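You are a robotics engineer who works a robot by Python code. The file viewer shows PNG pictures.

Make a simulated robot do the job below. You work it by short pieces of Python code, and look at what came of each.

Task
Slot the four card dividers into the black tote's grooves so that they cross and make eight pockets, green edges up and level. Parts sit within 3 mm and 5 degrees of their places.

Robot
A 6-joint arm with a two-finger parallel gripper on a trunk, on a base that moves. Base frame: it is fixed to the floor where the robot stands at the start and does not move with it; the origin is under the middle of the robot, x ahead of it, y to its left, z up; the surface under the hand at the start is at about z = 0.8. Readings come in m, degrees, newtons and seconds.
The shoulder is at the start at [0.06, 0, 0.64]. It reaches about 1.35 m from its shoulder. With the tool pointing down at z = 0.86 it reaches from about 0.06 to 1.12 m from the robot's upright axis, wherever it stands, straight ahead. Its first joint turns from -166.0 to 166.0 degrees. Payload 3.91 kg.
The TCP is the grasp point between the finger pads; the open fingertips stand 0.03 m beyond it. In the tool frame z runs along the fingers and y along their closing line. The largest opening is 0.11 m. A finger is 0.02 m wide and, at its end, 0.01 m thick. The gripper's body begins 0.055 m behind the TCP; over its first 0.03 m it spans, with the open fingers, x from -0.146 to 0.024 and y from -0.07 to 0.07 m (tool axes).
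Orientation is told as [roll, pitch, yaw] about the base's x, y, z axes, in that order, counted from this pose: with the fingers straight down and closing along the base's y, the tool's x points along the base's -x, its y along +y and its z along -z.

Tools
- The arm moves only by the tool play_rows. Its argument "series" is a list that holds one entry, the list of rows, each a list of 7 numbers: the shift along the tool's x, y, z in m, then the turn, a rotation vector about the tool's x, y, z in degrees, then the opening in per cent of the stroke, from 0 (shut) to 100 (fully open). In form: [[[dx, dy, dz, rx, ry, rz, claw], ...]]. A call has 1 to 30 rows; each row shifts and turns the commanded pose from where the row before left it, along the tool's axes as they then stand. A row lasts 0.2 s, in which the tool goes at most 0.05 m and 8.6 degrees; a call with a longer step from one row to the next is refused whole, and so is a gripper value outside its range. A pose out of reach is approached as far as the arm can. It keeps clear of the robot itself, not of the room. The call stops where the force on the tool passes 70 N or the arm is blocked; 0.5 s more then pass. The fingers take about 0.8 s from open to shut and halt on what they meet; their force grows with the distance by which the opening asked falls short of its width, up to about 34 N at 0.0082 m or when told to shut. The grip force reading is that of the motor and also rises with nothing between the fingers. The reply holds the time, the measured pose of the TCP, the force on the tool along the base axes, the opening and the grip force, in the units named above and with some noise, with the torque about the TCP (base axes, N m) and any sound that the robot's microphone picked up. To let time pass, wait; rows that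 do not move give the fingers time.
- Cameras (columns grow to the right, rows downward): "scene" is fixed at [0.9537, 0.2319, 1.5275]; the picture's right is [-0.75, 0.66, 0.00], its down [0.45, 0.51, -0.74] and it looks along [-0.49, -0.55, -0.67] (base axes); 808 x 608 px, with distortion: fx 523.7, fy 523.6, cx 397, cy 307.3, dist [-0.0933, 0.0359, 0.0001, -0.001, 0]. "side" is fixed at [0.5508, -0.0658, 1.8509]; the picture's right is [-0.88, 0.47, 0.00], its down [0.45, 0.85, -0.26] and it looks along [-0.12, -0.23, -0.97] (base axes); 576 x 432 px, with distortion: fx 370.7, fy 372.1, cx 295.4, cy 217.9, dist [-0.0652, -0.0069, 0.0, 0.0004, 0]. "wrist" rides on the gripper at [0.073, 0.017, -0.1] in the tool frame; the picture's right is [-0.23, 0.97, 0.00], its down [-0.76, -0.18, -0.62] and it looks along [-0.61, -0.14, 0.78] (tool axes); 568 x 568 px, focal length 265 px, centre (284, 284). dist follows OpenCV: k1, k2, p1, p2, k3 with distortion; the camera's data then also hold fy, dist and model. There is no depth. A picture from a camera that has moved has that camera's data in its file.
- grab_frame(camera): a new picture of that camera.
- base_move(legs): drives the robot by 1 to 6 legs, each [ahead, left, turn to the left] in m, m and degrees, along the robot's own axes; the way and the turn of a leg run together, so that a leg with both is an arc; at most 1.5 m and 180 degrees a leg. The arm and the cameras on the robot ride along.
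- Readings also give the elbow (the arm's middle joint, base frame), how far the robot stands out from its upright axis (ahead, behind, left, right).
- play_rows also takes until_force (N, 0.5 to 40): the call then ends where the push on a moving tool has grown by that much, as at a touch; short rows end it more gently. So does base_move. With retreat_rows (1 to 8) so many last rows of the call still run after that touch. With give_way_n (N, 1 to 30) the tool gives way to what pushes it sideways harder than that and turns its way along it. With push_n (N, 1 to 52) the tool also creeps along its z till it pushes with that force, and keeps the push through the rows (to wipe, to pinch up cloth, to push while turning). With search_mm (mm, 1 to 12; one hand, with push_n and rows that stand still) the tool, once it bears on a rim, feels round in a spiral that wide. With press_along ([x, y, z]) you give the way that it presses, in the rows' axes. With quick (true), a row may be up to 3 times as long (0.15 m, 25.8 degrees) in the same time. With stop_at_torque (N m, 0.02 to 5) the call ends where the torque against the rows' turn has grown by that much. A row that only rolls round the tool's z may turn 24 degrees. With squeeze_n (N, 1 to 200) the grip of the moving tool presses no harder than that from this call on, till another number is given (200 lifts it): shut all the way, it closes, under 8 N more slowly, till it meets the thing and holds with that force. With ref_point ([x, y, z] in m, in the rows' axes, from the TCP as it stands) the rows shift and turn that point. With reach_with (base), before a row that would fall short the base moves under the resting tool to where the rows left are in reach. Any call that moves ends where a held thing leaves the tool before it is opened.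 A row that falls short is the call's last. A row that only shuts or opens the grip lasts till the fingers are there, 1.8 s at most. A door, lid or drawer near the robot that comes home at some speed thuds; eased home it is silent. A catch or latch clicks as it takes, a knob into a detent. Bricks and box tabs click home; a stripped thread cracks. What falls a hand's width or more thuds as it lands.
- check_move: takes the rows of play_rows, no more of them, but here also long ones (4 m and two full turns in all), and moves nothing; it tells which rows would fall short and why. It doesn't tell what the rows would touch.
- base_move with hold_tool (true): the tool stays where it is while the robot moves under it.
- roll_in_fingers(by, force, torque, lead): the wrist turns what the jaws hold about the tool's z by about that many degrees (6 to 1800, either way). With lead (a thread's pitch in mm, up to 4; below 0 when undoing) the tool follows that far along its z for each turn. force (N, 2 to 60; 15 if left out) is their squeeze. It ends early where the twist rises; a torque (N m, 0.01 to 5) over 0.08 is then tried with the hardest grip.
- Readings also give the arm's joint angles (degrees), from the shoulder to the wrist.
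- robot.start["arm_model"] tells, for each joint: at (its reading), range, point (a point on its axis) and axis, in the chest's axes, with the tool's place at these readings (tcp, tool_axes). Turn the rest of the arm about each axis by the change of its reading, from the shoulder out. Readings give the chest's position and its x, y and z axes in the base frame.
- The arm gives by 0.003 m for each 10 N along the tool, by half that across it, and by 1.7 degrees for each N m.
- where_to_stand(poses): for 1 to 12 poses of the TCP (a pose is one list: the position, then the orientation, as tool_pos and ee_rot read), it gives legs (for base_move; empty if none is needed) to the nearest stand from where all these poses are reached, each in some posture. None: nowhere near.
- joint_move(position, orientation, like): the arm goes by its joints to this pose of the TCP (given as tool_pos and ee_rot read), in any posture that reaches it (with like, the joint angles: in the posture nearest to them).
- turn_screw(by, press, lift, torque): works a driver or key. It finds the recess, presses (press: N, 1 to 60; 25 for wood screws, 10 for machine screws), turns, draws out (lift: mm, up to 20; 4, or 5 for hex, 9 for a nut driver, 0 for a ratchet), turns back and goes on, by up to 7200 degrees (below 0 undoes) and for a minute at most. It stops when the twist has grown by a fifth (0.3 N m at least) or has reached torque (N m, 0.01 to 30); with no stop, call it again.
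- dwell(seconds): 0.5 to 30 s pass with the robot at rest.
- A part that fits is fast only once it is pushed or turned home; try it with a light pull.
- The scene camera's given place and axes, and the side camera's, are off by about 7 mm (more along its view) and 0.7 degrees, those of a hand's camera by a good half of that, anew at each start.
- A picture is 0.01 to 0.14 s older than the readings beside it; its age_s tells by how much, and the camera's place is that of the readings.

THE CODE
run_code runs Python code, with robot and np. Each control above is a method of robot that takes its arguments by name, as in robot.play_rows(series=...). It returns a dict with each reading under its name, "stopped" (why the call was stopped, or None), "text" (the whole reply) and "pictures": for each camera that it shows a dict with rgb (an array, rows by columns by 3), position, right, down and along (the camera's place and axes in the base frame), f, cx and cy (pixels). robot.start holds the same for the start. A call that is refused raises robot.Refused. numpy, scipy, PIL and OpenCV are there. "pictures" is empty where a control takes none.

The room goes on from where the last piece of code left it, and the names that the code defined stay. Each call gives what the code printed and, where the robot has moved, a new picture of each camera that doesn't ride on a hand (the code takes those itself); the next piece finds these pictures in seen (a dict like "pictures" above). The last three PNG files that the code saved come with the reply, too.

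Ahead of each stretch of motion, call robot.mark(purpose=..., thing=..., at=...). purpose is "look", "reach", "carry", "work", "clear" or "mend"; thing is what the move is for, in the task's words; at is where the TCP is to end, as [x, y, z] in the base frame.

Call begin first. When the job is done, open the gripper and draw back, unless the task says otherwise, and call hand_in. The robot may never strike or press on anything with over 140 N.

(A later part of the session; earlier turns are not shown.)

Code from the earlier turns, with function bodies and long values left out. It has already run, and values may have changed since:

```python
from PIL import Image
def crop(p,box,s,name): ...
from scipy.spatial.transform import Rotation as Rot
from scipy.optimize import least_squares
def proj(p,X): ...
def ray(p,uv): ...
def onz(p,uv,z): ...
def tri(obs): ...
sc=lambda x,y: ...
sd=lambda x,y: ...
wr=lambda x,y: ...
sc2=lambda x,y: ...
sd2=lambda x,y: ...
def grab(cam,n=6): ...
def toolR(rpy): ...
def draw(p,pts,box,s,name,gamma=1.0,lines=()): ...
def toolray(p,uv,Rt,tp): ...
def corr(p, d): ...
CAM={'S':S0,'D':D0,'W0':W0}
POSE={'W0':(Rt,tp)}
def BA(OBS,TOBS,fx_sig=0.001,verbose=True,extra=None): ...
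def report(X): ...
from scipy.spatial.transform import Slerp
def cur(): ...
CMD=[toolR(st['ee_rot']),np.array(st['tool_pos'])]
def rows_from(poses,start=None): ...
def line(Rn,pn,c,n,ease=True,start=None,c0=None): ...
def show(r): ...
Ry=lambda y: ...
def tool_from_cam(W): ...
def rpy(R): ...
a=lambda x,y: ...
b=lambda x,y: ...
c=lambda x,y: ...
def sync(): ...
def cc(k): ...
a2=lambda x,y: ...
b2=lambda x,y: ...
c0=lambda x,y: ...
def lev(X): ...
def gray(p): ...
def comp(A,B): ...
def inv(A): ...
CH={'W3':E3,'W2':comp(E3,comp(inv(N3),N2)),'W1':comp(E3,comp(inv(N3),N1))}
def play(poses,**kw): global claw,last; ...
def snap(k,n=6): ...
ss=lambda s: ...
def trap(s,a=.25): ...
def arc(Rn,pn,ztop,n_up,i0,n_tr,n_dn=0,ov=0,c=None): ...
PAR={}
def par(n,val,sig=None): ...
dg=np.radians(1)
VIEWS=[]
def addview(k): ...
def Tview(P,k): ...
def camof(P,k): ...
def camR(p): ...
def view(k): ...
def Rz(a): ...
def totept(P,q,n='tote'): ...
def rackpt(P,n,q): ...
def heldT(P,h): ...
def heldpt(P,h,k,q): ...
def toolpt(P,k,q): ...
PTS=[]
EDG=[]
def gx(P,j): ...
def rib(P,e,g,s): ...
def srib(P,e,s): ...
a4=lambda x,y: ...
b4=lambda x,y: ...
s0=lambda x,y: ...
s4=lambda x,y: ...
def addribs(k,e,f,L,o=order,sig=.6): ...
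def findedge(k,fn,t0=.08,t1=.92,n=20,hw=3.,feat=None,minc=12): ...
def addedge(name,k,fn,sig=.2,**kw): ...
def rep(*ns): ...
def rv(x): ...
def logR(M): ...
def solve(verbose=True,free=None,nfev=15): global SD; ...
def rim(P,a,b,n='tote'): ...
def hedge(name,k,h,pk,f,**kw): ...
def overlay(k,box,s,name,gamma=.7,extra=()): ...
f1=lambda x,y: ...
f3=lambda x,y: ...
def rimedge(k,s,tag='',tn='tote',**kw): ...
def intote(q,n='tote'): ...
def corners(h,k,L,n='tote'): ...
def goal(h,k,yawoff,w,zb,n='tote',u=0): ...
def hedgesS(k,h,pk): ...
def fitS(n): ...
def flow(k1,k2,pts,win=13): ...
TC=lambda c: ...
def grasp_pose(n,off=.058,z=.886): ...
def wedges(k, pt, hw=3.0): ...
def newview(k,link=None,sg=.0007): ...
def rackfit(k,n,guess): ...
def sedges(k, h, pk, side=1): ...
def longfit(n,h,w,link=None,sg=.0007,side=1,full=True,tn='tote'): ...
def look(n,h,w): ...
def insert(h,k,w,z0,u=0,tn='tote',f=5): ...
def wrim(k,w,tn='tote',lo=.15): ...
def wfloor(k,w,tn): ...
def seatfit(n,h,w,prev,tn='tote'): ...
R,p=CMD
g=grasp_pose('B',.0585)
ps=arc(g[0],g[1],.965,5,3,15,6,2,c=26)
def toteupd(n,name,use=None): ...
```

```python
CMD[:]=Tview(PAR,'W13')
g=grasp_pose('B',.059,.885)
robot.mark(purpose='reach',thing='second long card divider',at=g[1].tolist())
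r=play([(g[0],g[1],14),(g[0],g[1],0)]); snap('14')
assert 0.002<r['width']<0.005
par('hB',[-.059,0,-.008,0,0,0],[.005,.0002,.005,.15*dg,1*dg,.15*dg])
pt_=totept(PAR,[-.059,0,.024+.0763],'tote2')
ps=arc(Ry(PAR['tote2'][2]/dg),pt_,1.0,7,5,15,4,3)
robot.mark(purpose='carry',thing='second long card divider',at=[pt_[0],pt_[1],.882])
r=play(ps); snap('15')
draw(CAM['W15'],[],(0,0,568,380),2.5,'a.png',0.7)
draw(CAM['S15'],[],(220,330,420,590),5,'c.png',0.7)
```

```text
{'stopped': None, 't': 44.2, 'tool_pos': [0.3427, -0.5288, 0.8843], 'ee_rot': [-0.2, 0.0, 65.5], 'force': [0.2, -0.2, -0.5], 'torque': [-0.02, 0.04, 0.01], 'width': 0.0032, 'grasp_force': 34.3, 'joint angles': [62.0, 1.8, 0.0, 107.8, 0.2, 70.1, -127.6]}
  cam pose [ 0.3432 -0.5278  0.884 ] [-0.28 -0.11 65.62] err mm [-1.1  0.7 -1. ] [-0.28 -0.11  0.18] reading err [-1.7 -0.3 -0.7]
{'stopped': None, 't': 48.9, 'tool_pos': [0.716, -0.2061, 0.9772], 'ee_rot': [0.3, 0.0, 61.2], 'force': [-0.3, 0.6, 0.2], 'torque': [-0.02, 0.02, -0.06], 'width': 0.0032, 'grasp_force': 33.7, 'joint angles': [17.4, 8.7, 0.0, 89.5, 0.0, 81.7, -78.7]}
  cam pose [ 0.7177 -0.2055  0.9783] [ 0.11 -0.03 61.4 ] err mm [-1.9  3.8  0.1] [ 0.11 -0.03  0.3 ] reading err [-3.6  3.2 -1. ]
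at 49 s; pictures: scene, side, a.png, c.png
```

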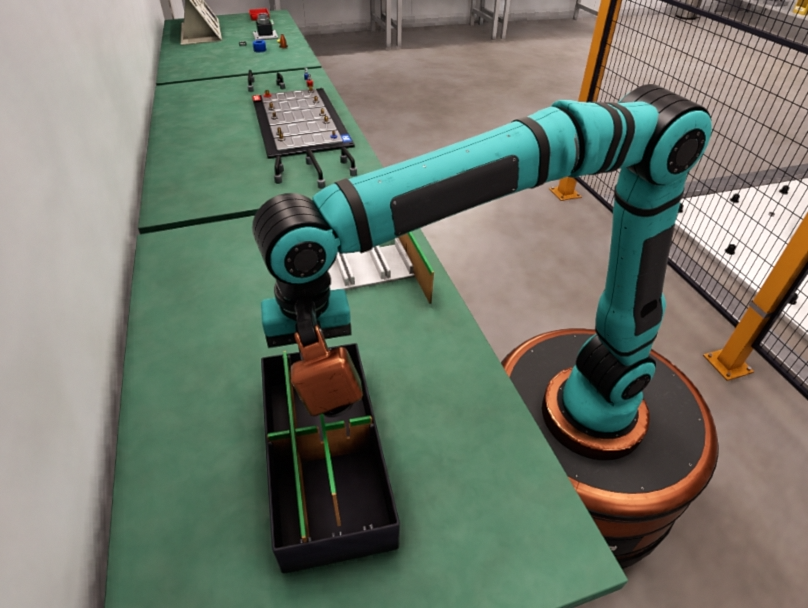

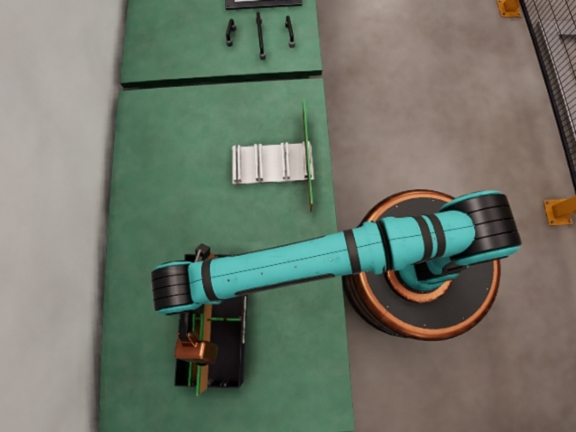

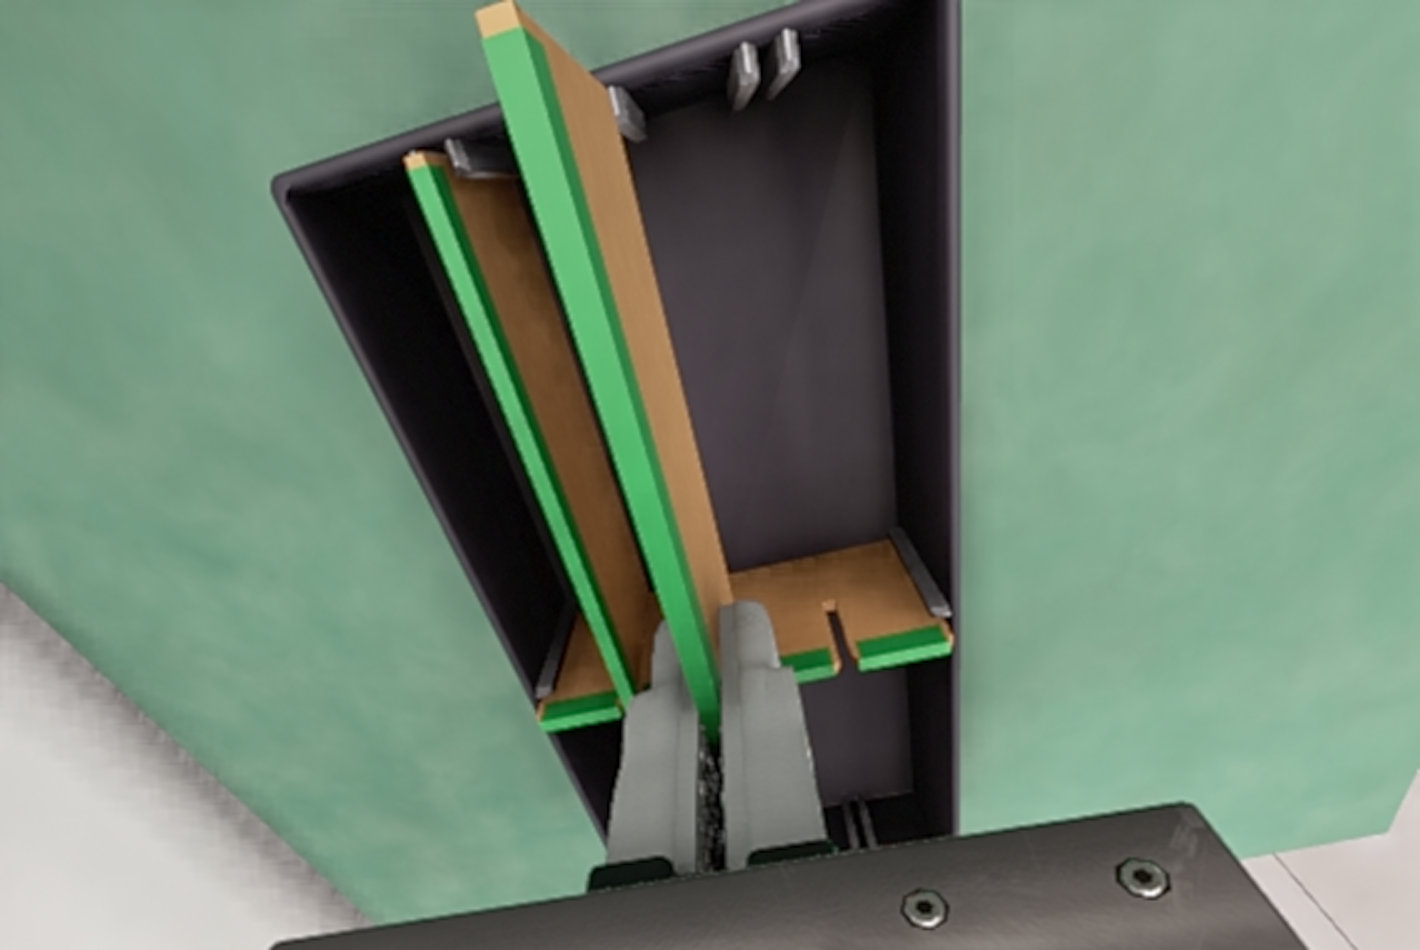

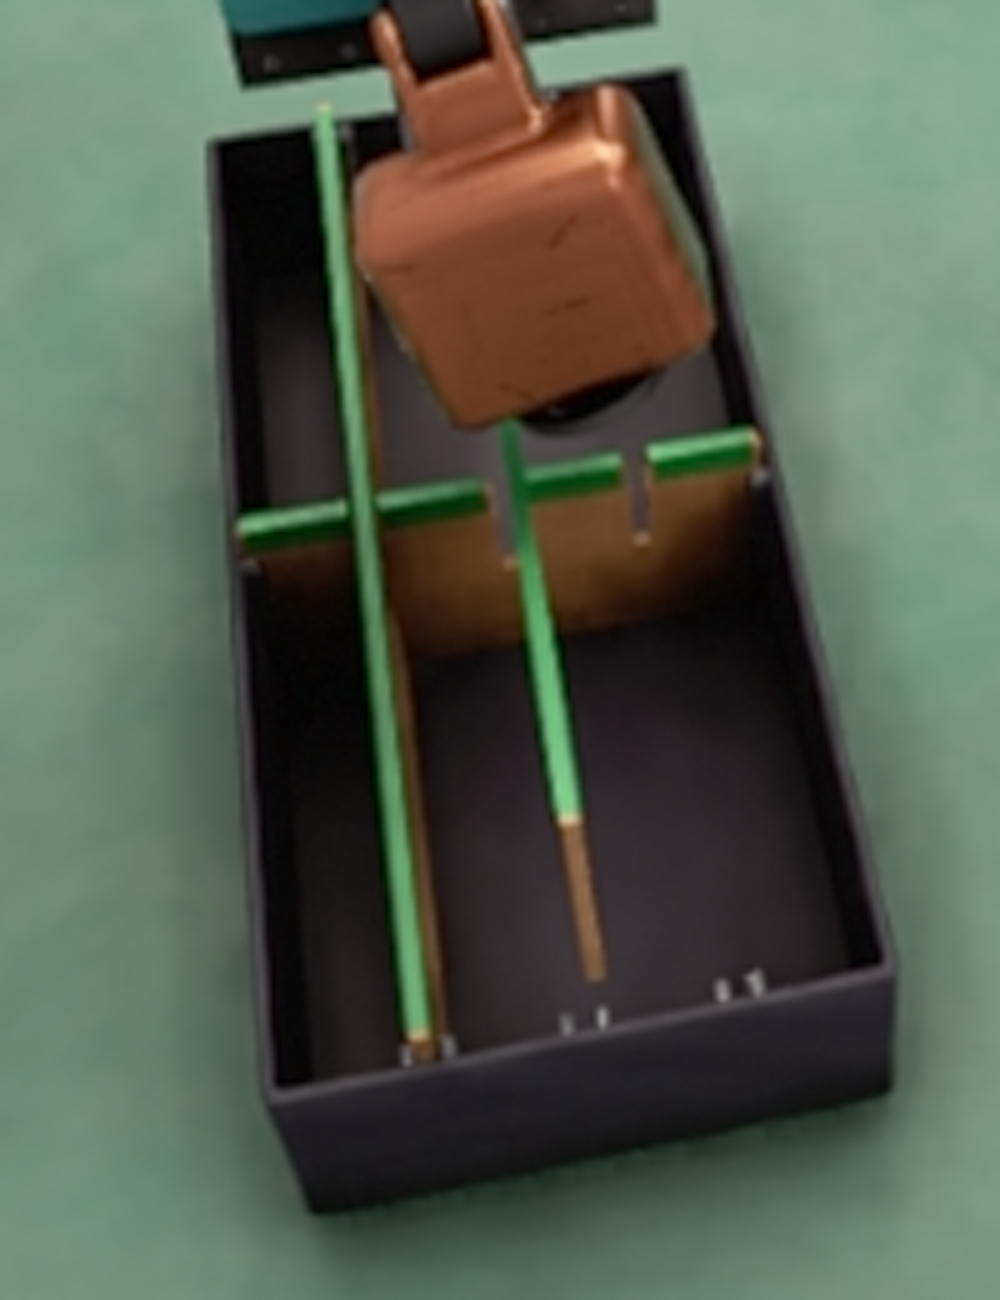

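```python
def sedges(k,h,pk,side=1):
    if side==2:
        for s in(-1,1):
            hedge('stop%d'%s,k,h,pk,lambda Ls,Ll,H,t,g,s=s:[[-Ll,s*(t+.0002),0],[-.1,s*(t+.0002),0]],feat=[0,1,0],sig=.3,hw=2.2)
            hedge('send%d'%s,k,h,pk,lambda Ls,Ll,H,t,g,s=s:[[-Ll,s*t,0],[-Ll,s*t,H]],feat=[1,.3,0],sig=.3,hw=2.)
        return
    hedge('sbot',k,h,pk,lambda Ls,Ll,H,t,g:[[-Ll,side*t,H],[-.075,side*t,H]],feat=[1,0.3,-1],sig=.3)
    hedge('stop',k,h,pk,lambda Ls,Ll,H,t,g:[[-Ll,-side*(t+.0002),0],[-.09,-side*(t+.0002),0]],feat=[0,1,0],sig=.3)
    hedge('send',k,h,pk,lambda Ls,Ll,H,t,g:[[-Ll,-side*t,0],[-Ll,-side*t,H]],feat=[1,0.3,-1],sig=.3)
def initfit(n,h,tn,stop,sbot,wg,wb,ribs):
    k='W'+n
    if k not in VIEWS: newview(k)
    D=lambda P:P['ddim']
    def rb(P,g,s): d=P['tdim']; return totept(P,[-(d[0]-d[6]),g*d[5]+s*d[4],-d[7]],tn)
    tmp=[('t','S'+n,lambda P:heldpt(P,h,k,[-D(P)[1],0,0]),stop,.7),('t','S'+n,lambda P:heldpt(P,h,k,[-D(P)[1],0,D(P)[2]]),sbot,.7),
     ('t',k,lambda P:heldpt(P,h,k,[D(P)[1]-D(P)[4],0,0]),wg,1.),('t',k,lambda P:heldpt(P,h,k,[D(P)[1],.002,D(P)[2]]),wb,1.)]+[('t',k,lambda P,g=g,s=s:rb(P,g,s),u,1.) for g,s,u in ribs]
    PTS.extend(tmp); solve(False,free=['T'+k,h]); del PTS[-len(tmp):]
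q=lambda x,y:(x/2.5,y/2.5); s5=lambda x,y:(220+x/5,330+y/5)
initfit('15','hB','tote2',s5(570,826),s5(596,984),q(501,32),q(608,88),[(1,-1,q(749,58)),(1,1,q(790,46))])
longfit('15','hB',0.002,side=2,tn='tote2')
def look(n,h,w,tn):
    L,H=PAR['ddim'][1:3]; k='W'+n; d=PAR['tdim']
    u=proj(view('S'+n),heldpt(PAR,h,k,[[-L,0,H],[-L,0,0]])); x,y=u[0].astype(int)
    i1=draw(CAM['S'+n],u,(x-25,y-45,x+25,y+25),14,None,.7)
    u=proj(view(k),heldpt(PAR,h,k,[[L,.002,H]])); x,y=u[0].astype(int)
    i2=draw(CAM[k],list(u)+list(proj(view(k),totept(PAR,[[-(d[0]-d[6]),w+d[4],-d[7]]],tn))),(x-25,0,x+35,70),14,None,.6,lines=[proj(view(k),totept(PAR,[[-d[0],w+.008,0],[-d[0],w+.03,0]],tn))])
    Image.fromarray(np.hstack([i1,i2])).save('c.png')
look('15','hB',0,'tote2')
L=PAR['ddim'][1]
overlay('W15',(90,0,420,360),3.5,'a.png',extra=[totept(PAR,[[-L,-.0399,.012],[0,-.0399,.012]],'tote2'),totept(PAR,[[0,-.0767,.012],[0,.0767,.012]],'tote2')])
```

```text
cost 104.7410339416432 it 1
[('S_far', 'S', [-0.2, -1.2]), ('hg4', 'W4', [1.1, -0.2]), ('fing', 'S4', [0.0, 1.1]), ('rimouta', 'W5', [-0.4, -0.3]), ('rimoutb', 'W5', [0.2, 0.4]), ('shortbot', 'W15', [0.4, 0.4])]
tote2 [ 0.7482 -0.1577] [] 61.1
tdim [161.54  77.89   3.7   72.28   4.6   39.92   2.64   1.51]
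ddim [ 76.68 160.64  84.37   2.1    1.8 ]
hB [-58.67   0.04 -10.15] [-0.01  0.02  0.05]
TW15 [-2.1   4.34  0.14] [0.13 0.23 0.21]
dW [-2.35 -6.41 -9.5 ] [0.02 0.07 0.32]
corners in tote mm (+x bottom,-x bottom,+x top,-x top)
 [[-158.18    4.21   26.41]
 [ 163.1     5.12   26.33]
 [-158.16    3.82  110.78]
 [ 163.12    4.73  110.7 ]]
at 49 s; pictures: c.png, a.png
```

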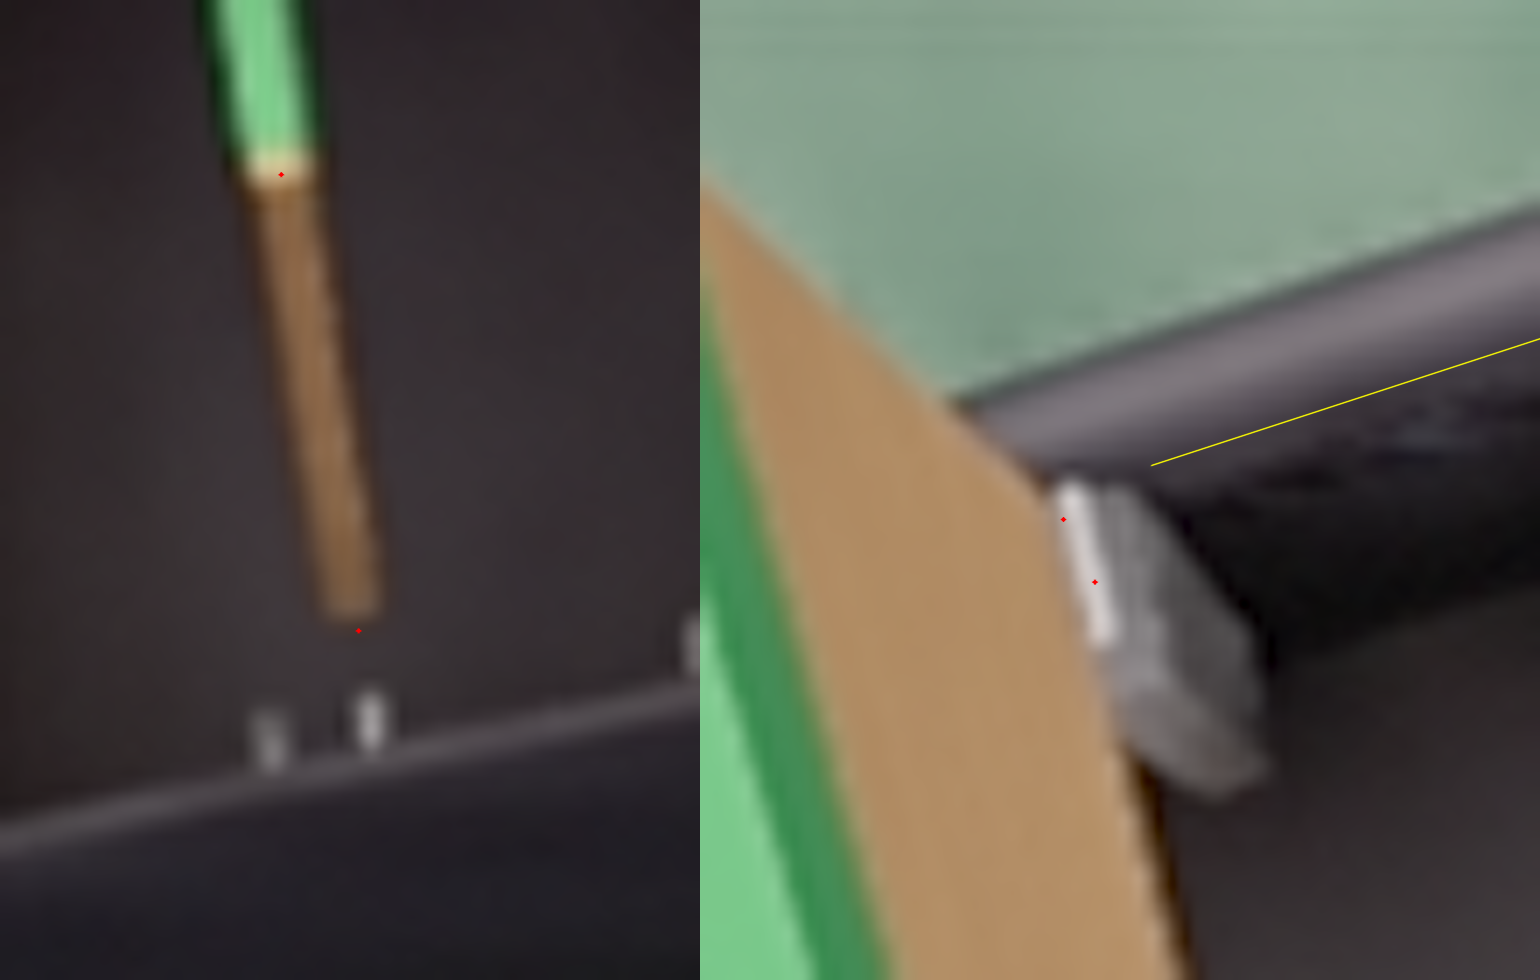

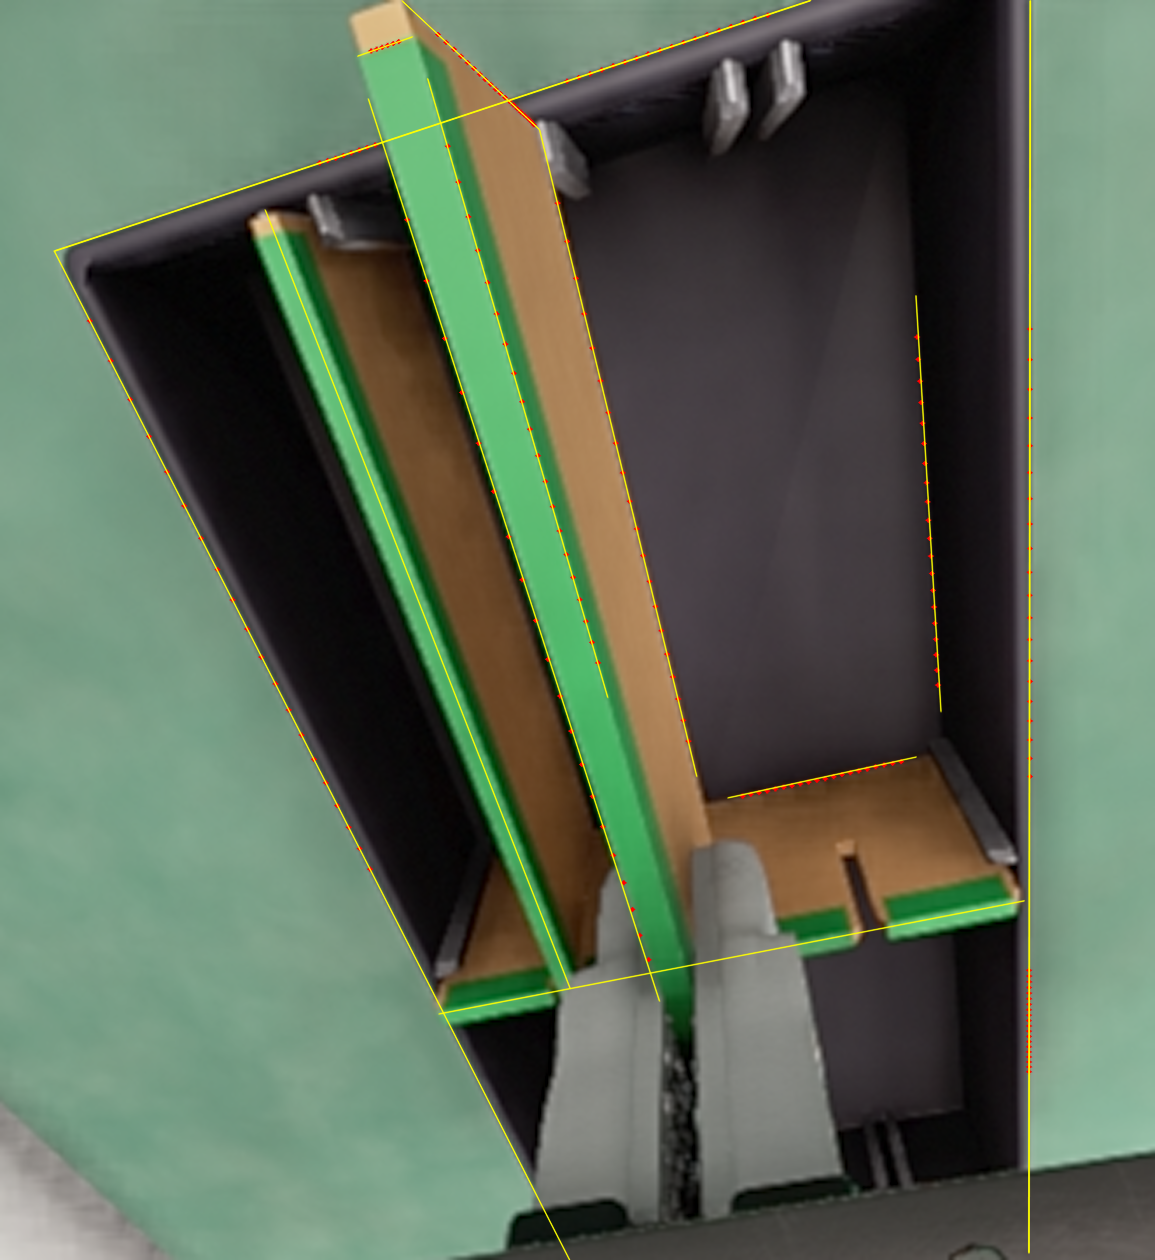

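```python
def lower(h,k,w,tn,u=0):
    ps=[(*goal(h,k,0,w,z,tn,u),0) for z in(.023,.019,.015,.011,.008,.0055,.0035)]
    ps[0]=(Slerp([0,1],Rot.from_matrix([CMD[0],ps[0][0]]))(.6).as_matrix(),np.r_[(.4*CMD[1]+.6*ps[0][1])[:2],ps[0][1][2]],0)
    return play(ps,until_force=4)
robot.mark(purpose='carry',thing='second long card divider',at=goal('hB','W15',0,0,-.0723,'tote2')[1].tolist())
r=lower('hB','W15',-.0006,'tote2',.0002); snap('16')
if not r['stopped']:
    newview('W16','W15',.001); PAR['TW16'][:]=(PAR['TW16']+PAR['TW15'])/2
    longfit('16','hB',0,side=2,tn='tote2'); look('16','hB',0,'tote2')
```

```text
{'stopped': None, 't': 50.8, 'tool_pos': [0.7201, -0.2108, 0.9561], 'ee_rot': [-0.3, -0.3, 61.2], 'force': [-0.1, 0.0, -1.1], 'torque': [0.0, 0.0, 0.02], 'width': 0.0032, 'grasp_force': 34.2, 'joint angles': [17.8, 9.1, 0.0, 91.4, 0.3, 78.9, -79.2]}
  cam pose [ 0.7193 -0.21    0.9553] [-0.36 -0.29 61.34] err mm [-3.4  3.5 -0.1] [-0.09 -0.27  0.4 ] reading err [-2.6  2.7  0.7]
cost 112.54573937364398 it 1
[('S_far', 'S', [-0.2, -1.2]), ('S_fb', 'W2', [0.4, 1.0]), ('hg4', 'W4', [1.1, -0.2]), ('fing', 'S4', [0.0, 1.1]), ('rimouta', 'W5', [-0.4, -0.3]), ('rimoutb', 'W5', [0.2, 0.4]), ('shortbot', 'W15', [0.5, 0.4])]
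tote2 [ 0.7482 -0.1577] [] 61.1
tdim [161.61  77.92   3.7   72.26   4.61  39.94   2.65   1.51]
ddim [ 76.7  160.67  84.38   2.12   1.78]
hB [-58.76   0.05 -10.52] [0.01 0.03 0.06]
TW16 [-2.23  3.73  0.74] [ 0.17 -0.07  0.38]
dW [-2.36 -6.43 -9.52] [0.02 0.08 0.32]
corners in tote mm (+x bottom,-x bottom,+x top,-x top)
 [[-160.73   -1.38    4.39]
 [ 160.61   -0.53    5.3 ]
 [-160.97   -1.01   88.76]
 [ 160.37   -0.16   89.68]]
at 51 s; pictures: scene, side, c.png
```

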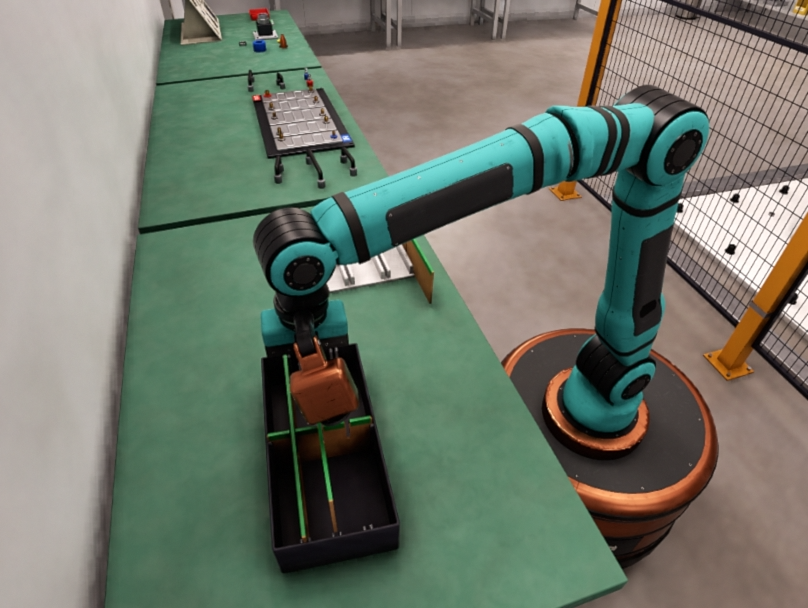

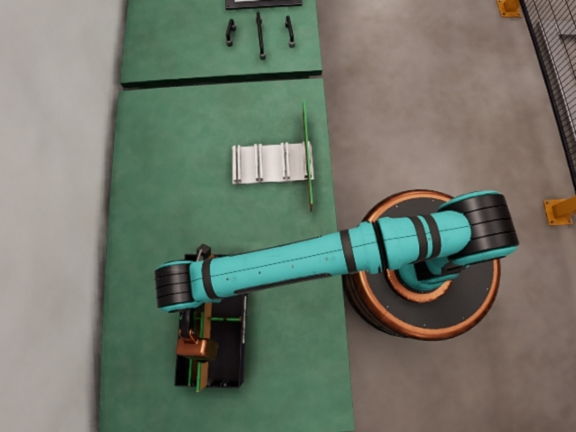

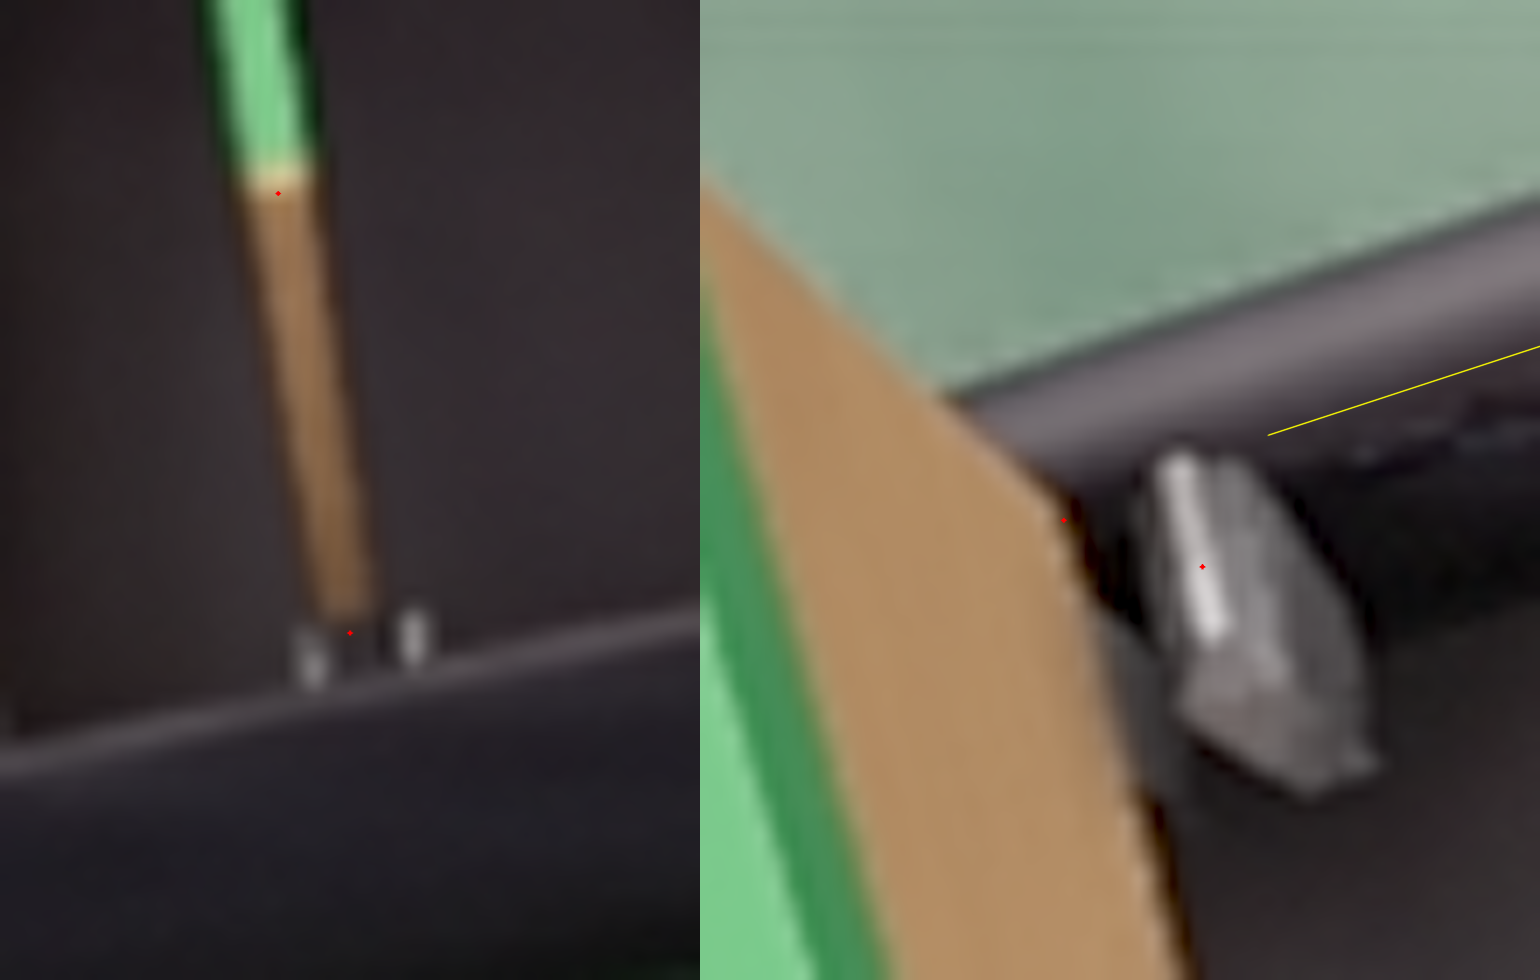

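```python
def insert(h,k,w,z0,u=0,tn='tote',f=6):
    zs=list(np.linspace(z0-.001,-.005,5))+[-.0075,-.011]+list(np.linspace(-.015,-.066,12))+list(np.arange(-.068,-.081,-.0015))
    ps=[(*goal(h,k,0,w,z,tn,u),0) for z in zs]; print(len(ps),np.round(rows_from(ps)[0],4))
    return play(ps,until_force=f)
robot.mark(purpose='work',thing='second long card divider',at=goal('hB','W16',0,0,-.0723,'tote2')[1].tolist())
r=insert('hB','W16',-.0002,.0045,u=.0001,tn='tote2'); snap('17')
draw(CAM['W17'],[],(0,0,568,380),2.5,'a.png',0.7)
draw(CAM['S17'],[],(220,330,420,590),5,'c.png',0.7)
```

```text
28 [-0.0004  0.0006  0.0012 -0.2535  0.1633  0.152   0.    ]
{'stopped': "stopped in row 25: the force on the tool changed by as much as was asked; the commanded pose now lies on the row's line, as far along as the tool got", 't': 56.4, 'tool_pos': [0.7193, -0.2099, 0.8814], 'ee_rot': [0.0, 0.0, 61.3], 'force': [-0.5, 0.2, 2.1], 'torque': [0.06, 0.05, 0.0], 'width': 0.0032, 'grasp_force': 34.0, 'joint angles': [17.7, 10.5, 0.0, 97.6, 0.1, 71.7, -79.0]}
["stopped in row 25: the force on the tool changed by as much as was asked; the commanded pose now lies on the row's line, as far along as the tool got"]
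  cam pose [ 0.7206 -0.2102  0.8818] [-0.07 -0.11 61.39] err mm [-1.8  2.7 11.1] [-0.05 -0.26  0.61] reading err [-3.   3.  10.7]
STOPPED: CMD needs setting
at 56 s; pictures: scene, side, a.png, c.png
```

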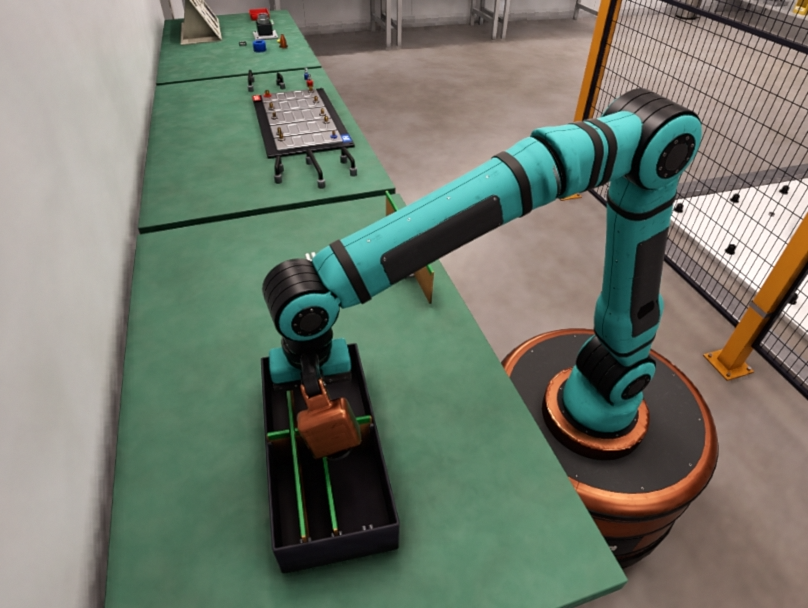

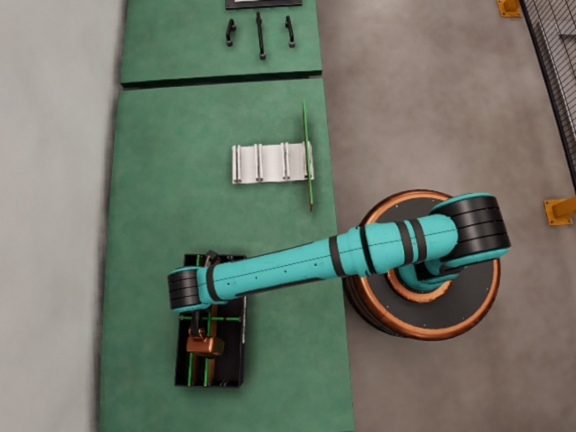

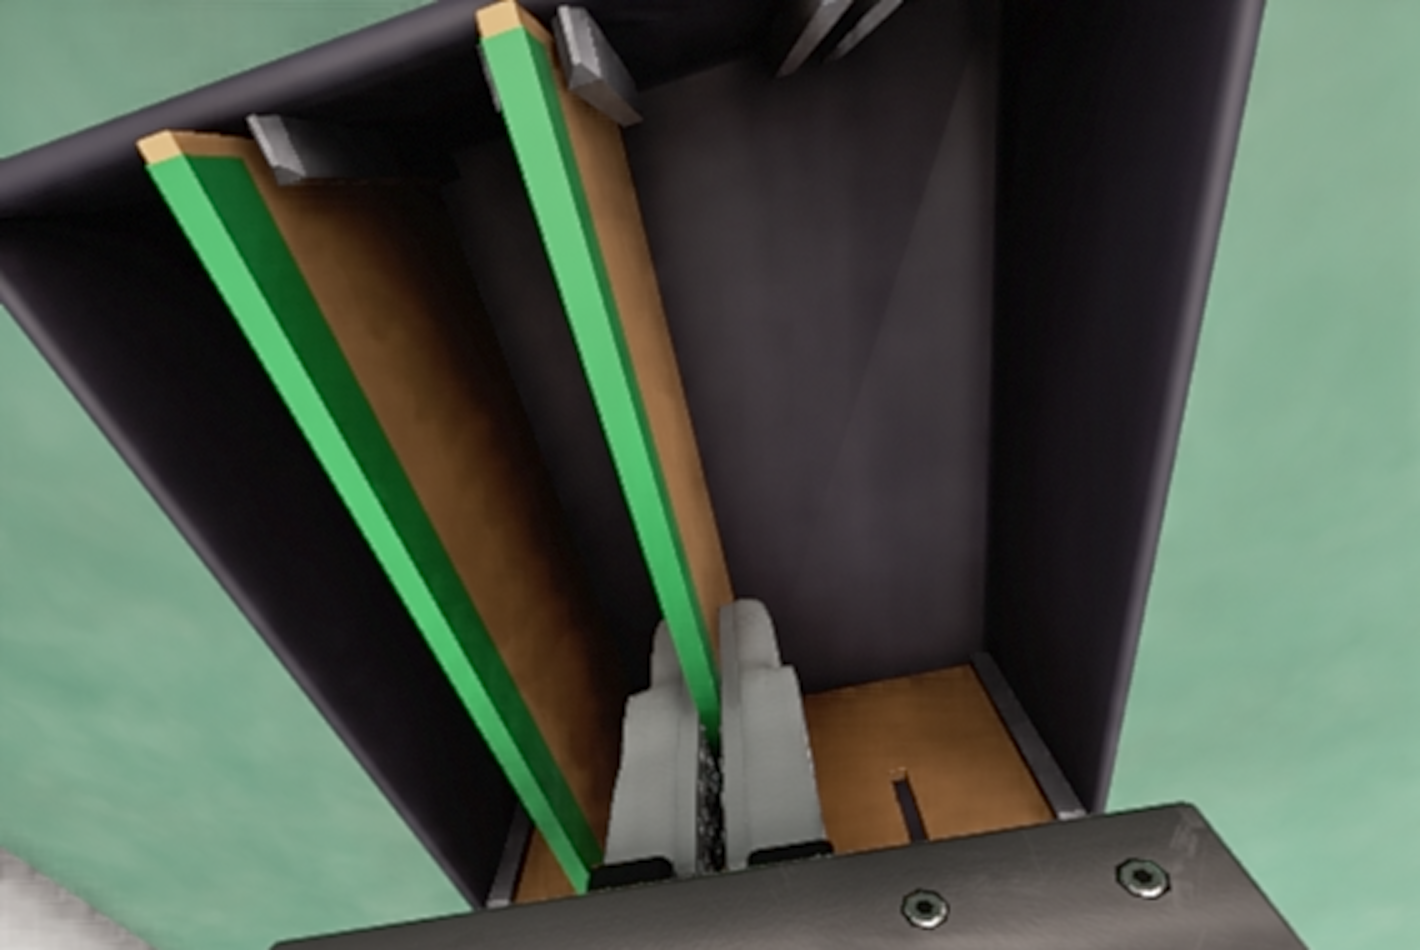

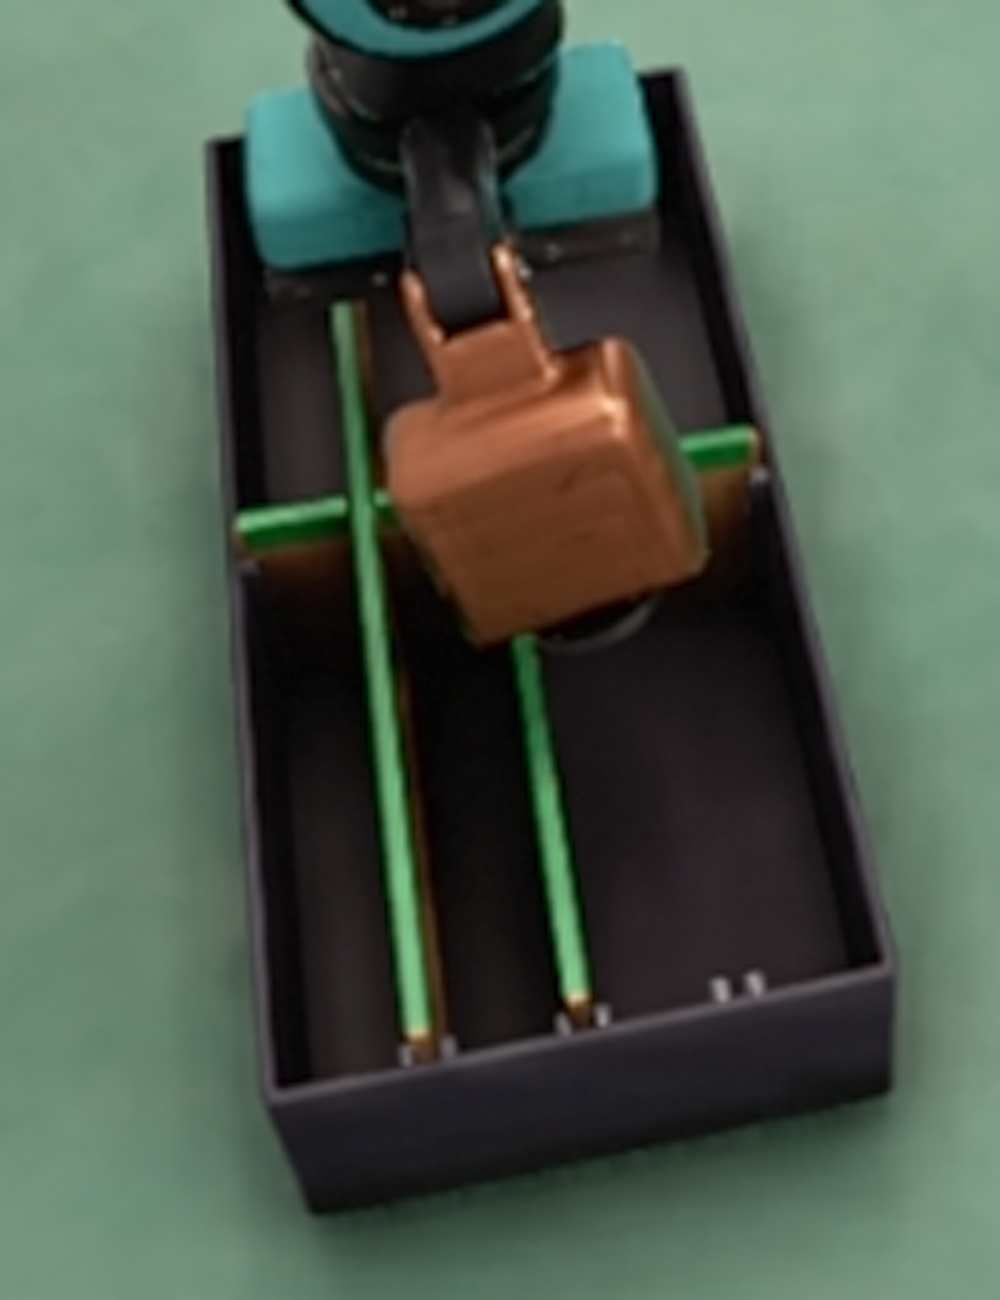

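```python
T=seatfit('17','hB',0,'W16','tote2'); print(T[1],rpy(T[0]))
CMD[:]=Rot.from_matrix([T[0],POSE['W17'][0]]).mean().as_matrix(),(T[1]+POSE['W17'][1])/2-[0,0,.0006]; R,p=CMD
robot.mark(purpose='clear',thing='second long card divider',at=p.tolist())
r=play([(R,p,18)]); snap('17b')
g=grasp_pose('A',.060)
ps=arc(g[0],g[1],.965,5,3,15,6,2,c=26)
print(robot.check_move(series=[rows_from(ps)])['text'])
robot.mark(purpose='reach',thing='third long card divider',at=g[1].tolist())
r=play(ps); snap('18')
draw(CAM['W18'],[],(134,0,434,380),3,'a.png',0.8)
draw(CAM['S18'],[],(240,330,420,590),5,'c.png',0.7)
toteupd('18','tote3')
```

```text
TW17 [-1.84  3.49  2.19] [ 0.26 -0.11  0.47]
corners in tote mm (+x bottom,-x bottom,+x top,-x top)
 [[-160.56   -0.61  -70.24]
 [ 160.78   -0.09  -69.66]
 [-160.71   -0.62   14.14]
 [ 160.63   -0.1    14.72]]
[ 0.7203 -0.2094  0.8814] [ 0.0186 -0.133  61.2577]
{'stopped': None, 't': 57.0, 'tool_pos': [0.7188, -0.2106, 0.8805], 'ee_rot': [0.0, 0.0, 61.2], 'force': [0.3, -0.1, 0.2], 'mean force': [0.19, 0.18, 0.25], 'torque': [-0.02, 0.02, -0.04], 'width': 0.0201, 'grasp_force': 0.0, 'joint angles': [17.8, 10.5, 0.0, 97.6, 0.1, 71.7, -79.1]}
['mean force: [0.19, 0.18, 0.25]']
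  cam pose [ 0.72   -0.212   0.8792] [ 0.01 -0.03 61.26] err mm [-0.4 -2.2 -1.7] [ 0.03  0.1  -0.06] reading err [-1.6 -0.8 -0.5]
every row is in reach
{'stopped': None, 't': 61.8, 'tool_pos': [0.2832, -0.5017, 0.8879], 'ee_rot': [-0.3, 0.0, 65.4], 'force': [0.1, 0.0, -0.8], 'torque': [-0.02, 0.0, 0.0], 'width': 0.0289, 'grasp_force': 0.1, 'joint angles': [66.2, -2.9, 0.0, 112.5, 0.2, 70.1, -131.6]}
  cam pose [ 0.2846 -0.5028  0.8893] [-0.23 -0.02 65.44] err mm [-0.5 -0.2  3.3] [-0.23 -0.02 -0.04] reading err [-1.8  1.   1.9]
{'S': array([[-0.67,  0.11,  1.  ],
       [-0.76, -0.04,  1.  ],
       [-0.27, -0.21,  1.  ],
       [-0.07,  0.17,  1.  ]]), 'D': array([[-0.21,  0.01,  1.  ],
       [-0.43, -0.12,  1.  ],
       [-0.27, -0.07,  1.  ],
       [-0.01, -0.09,  1.  ]])}
tote shift [ 0.5148 -0.4258] 0.14755675364985044
at 62 s; pictures: scene, side, a.png, c.png
```

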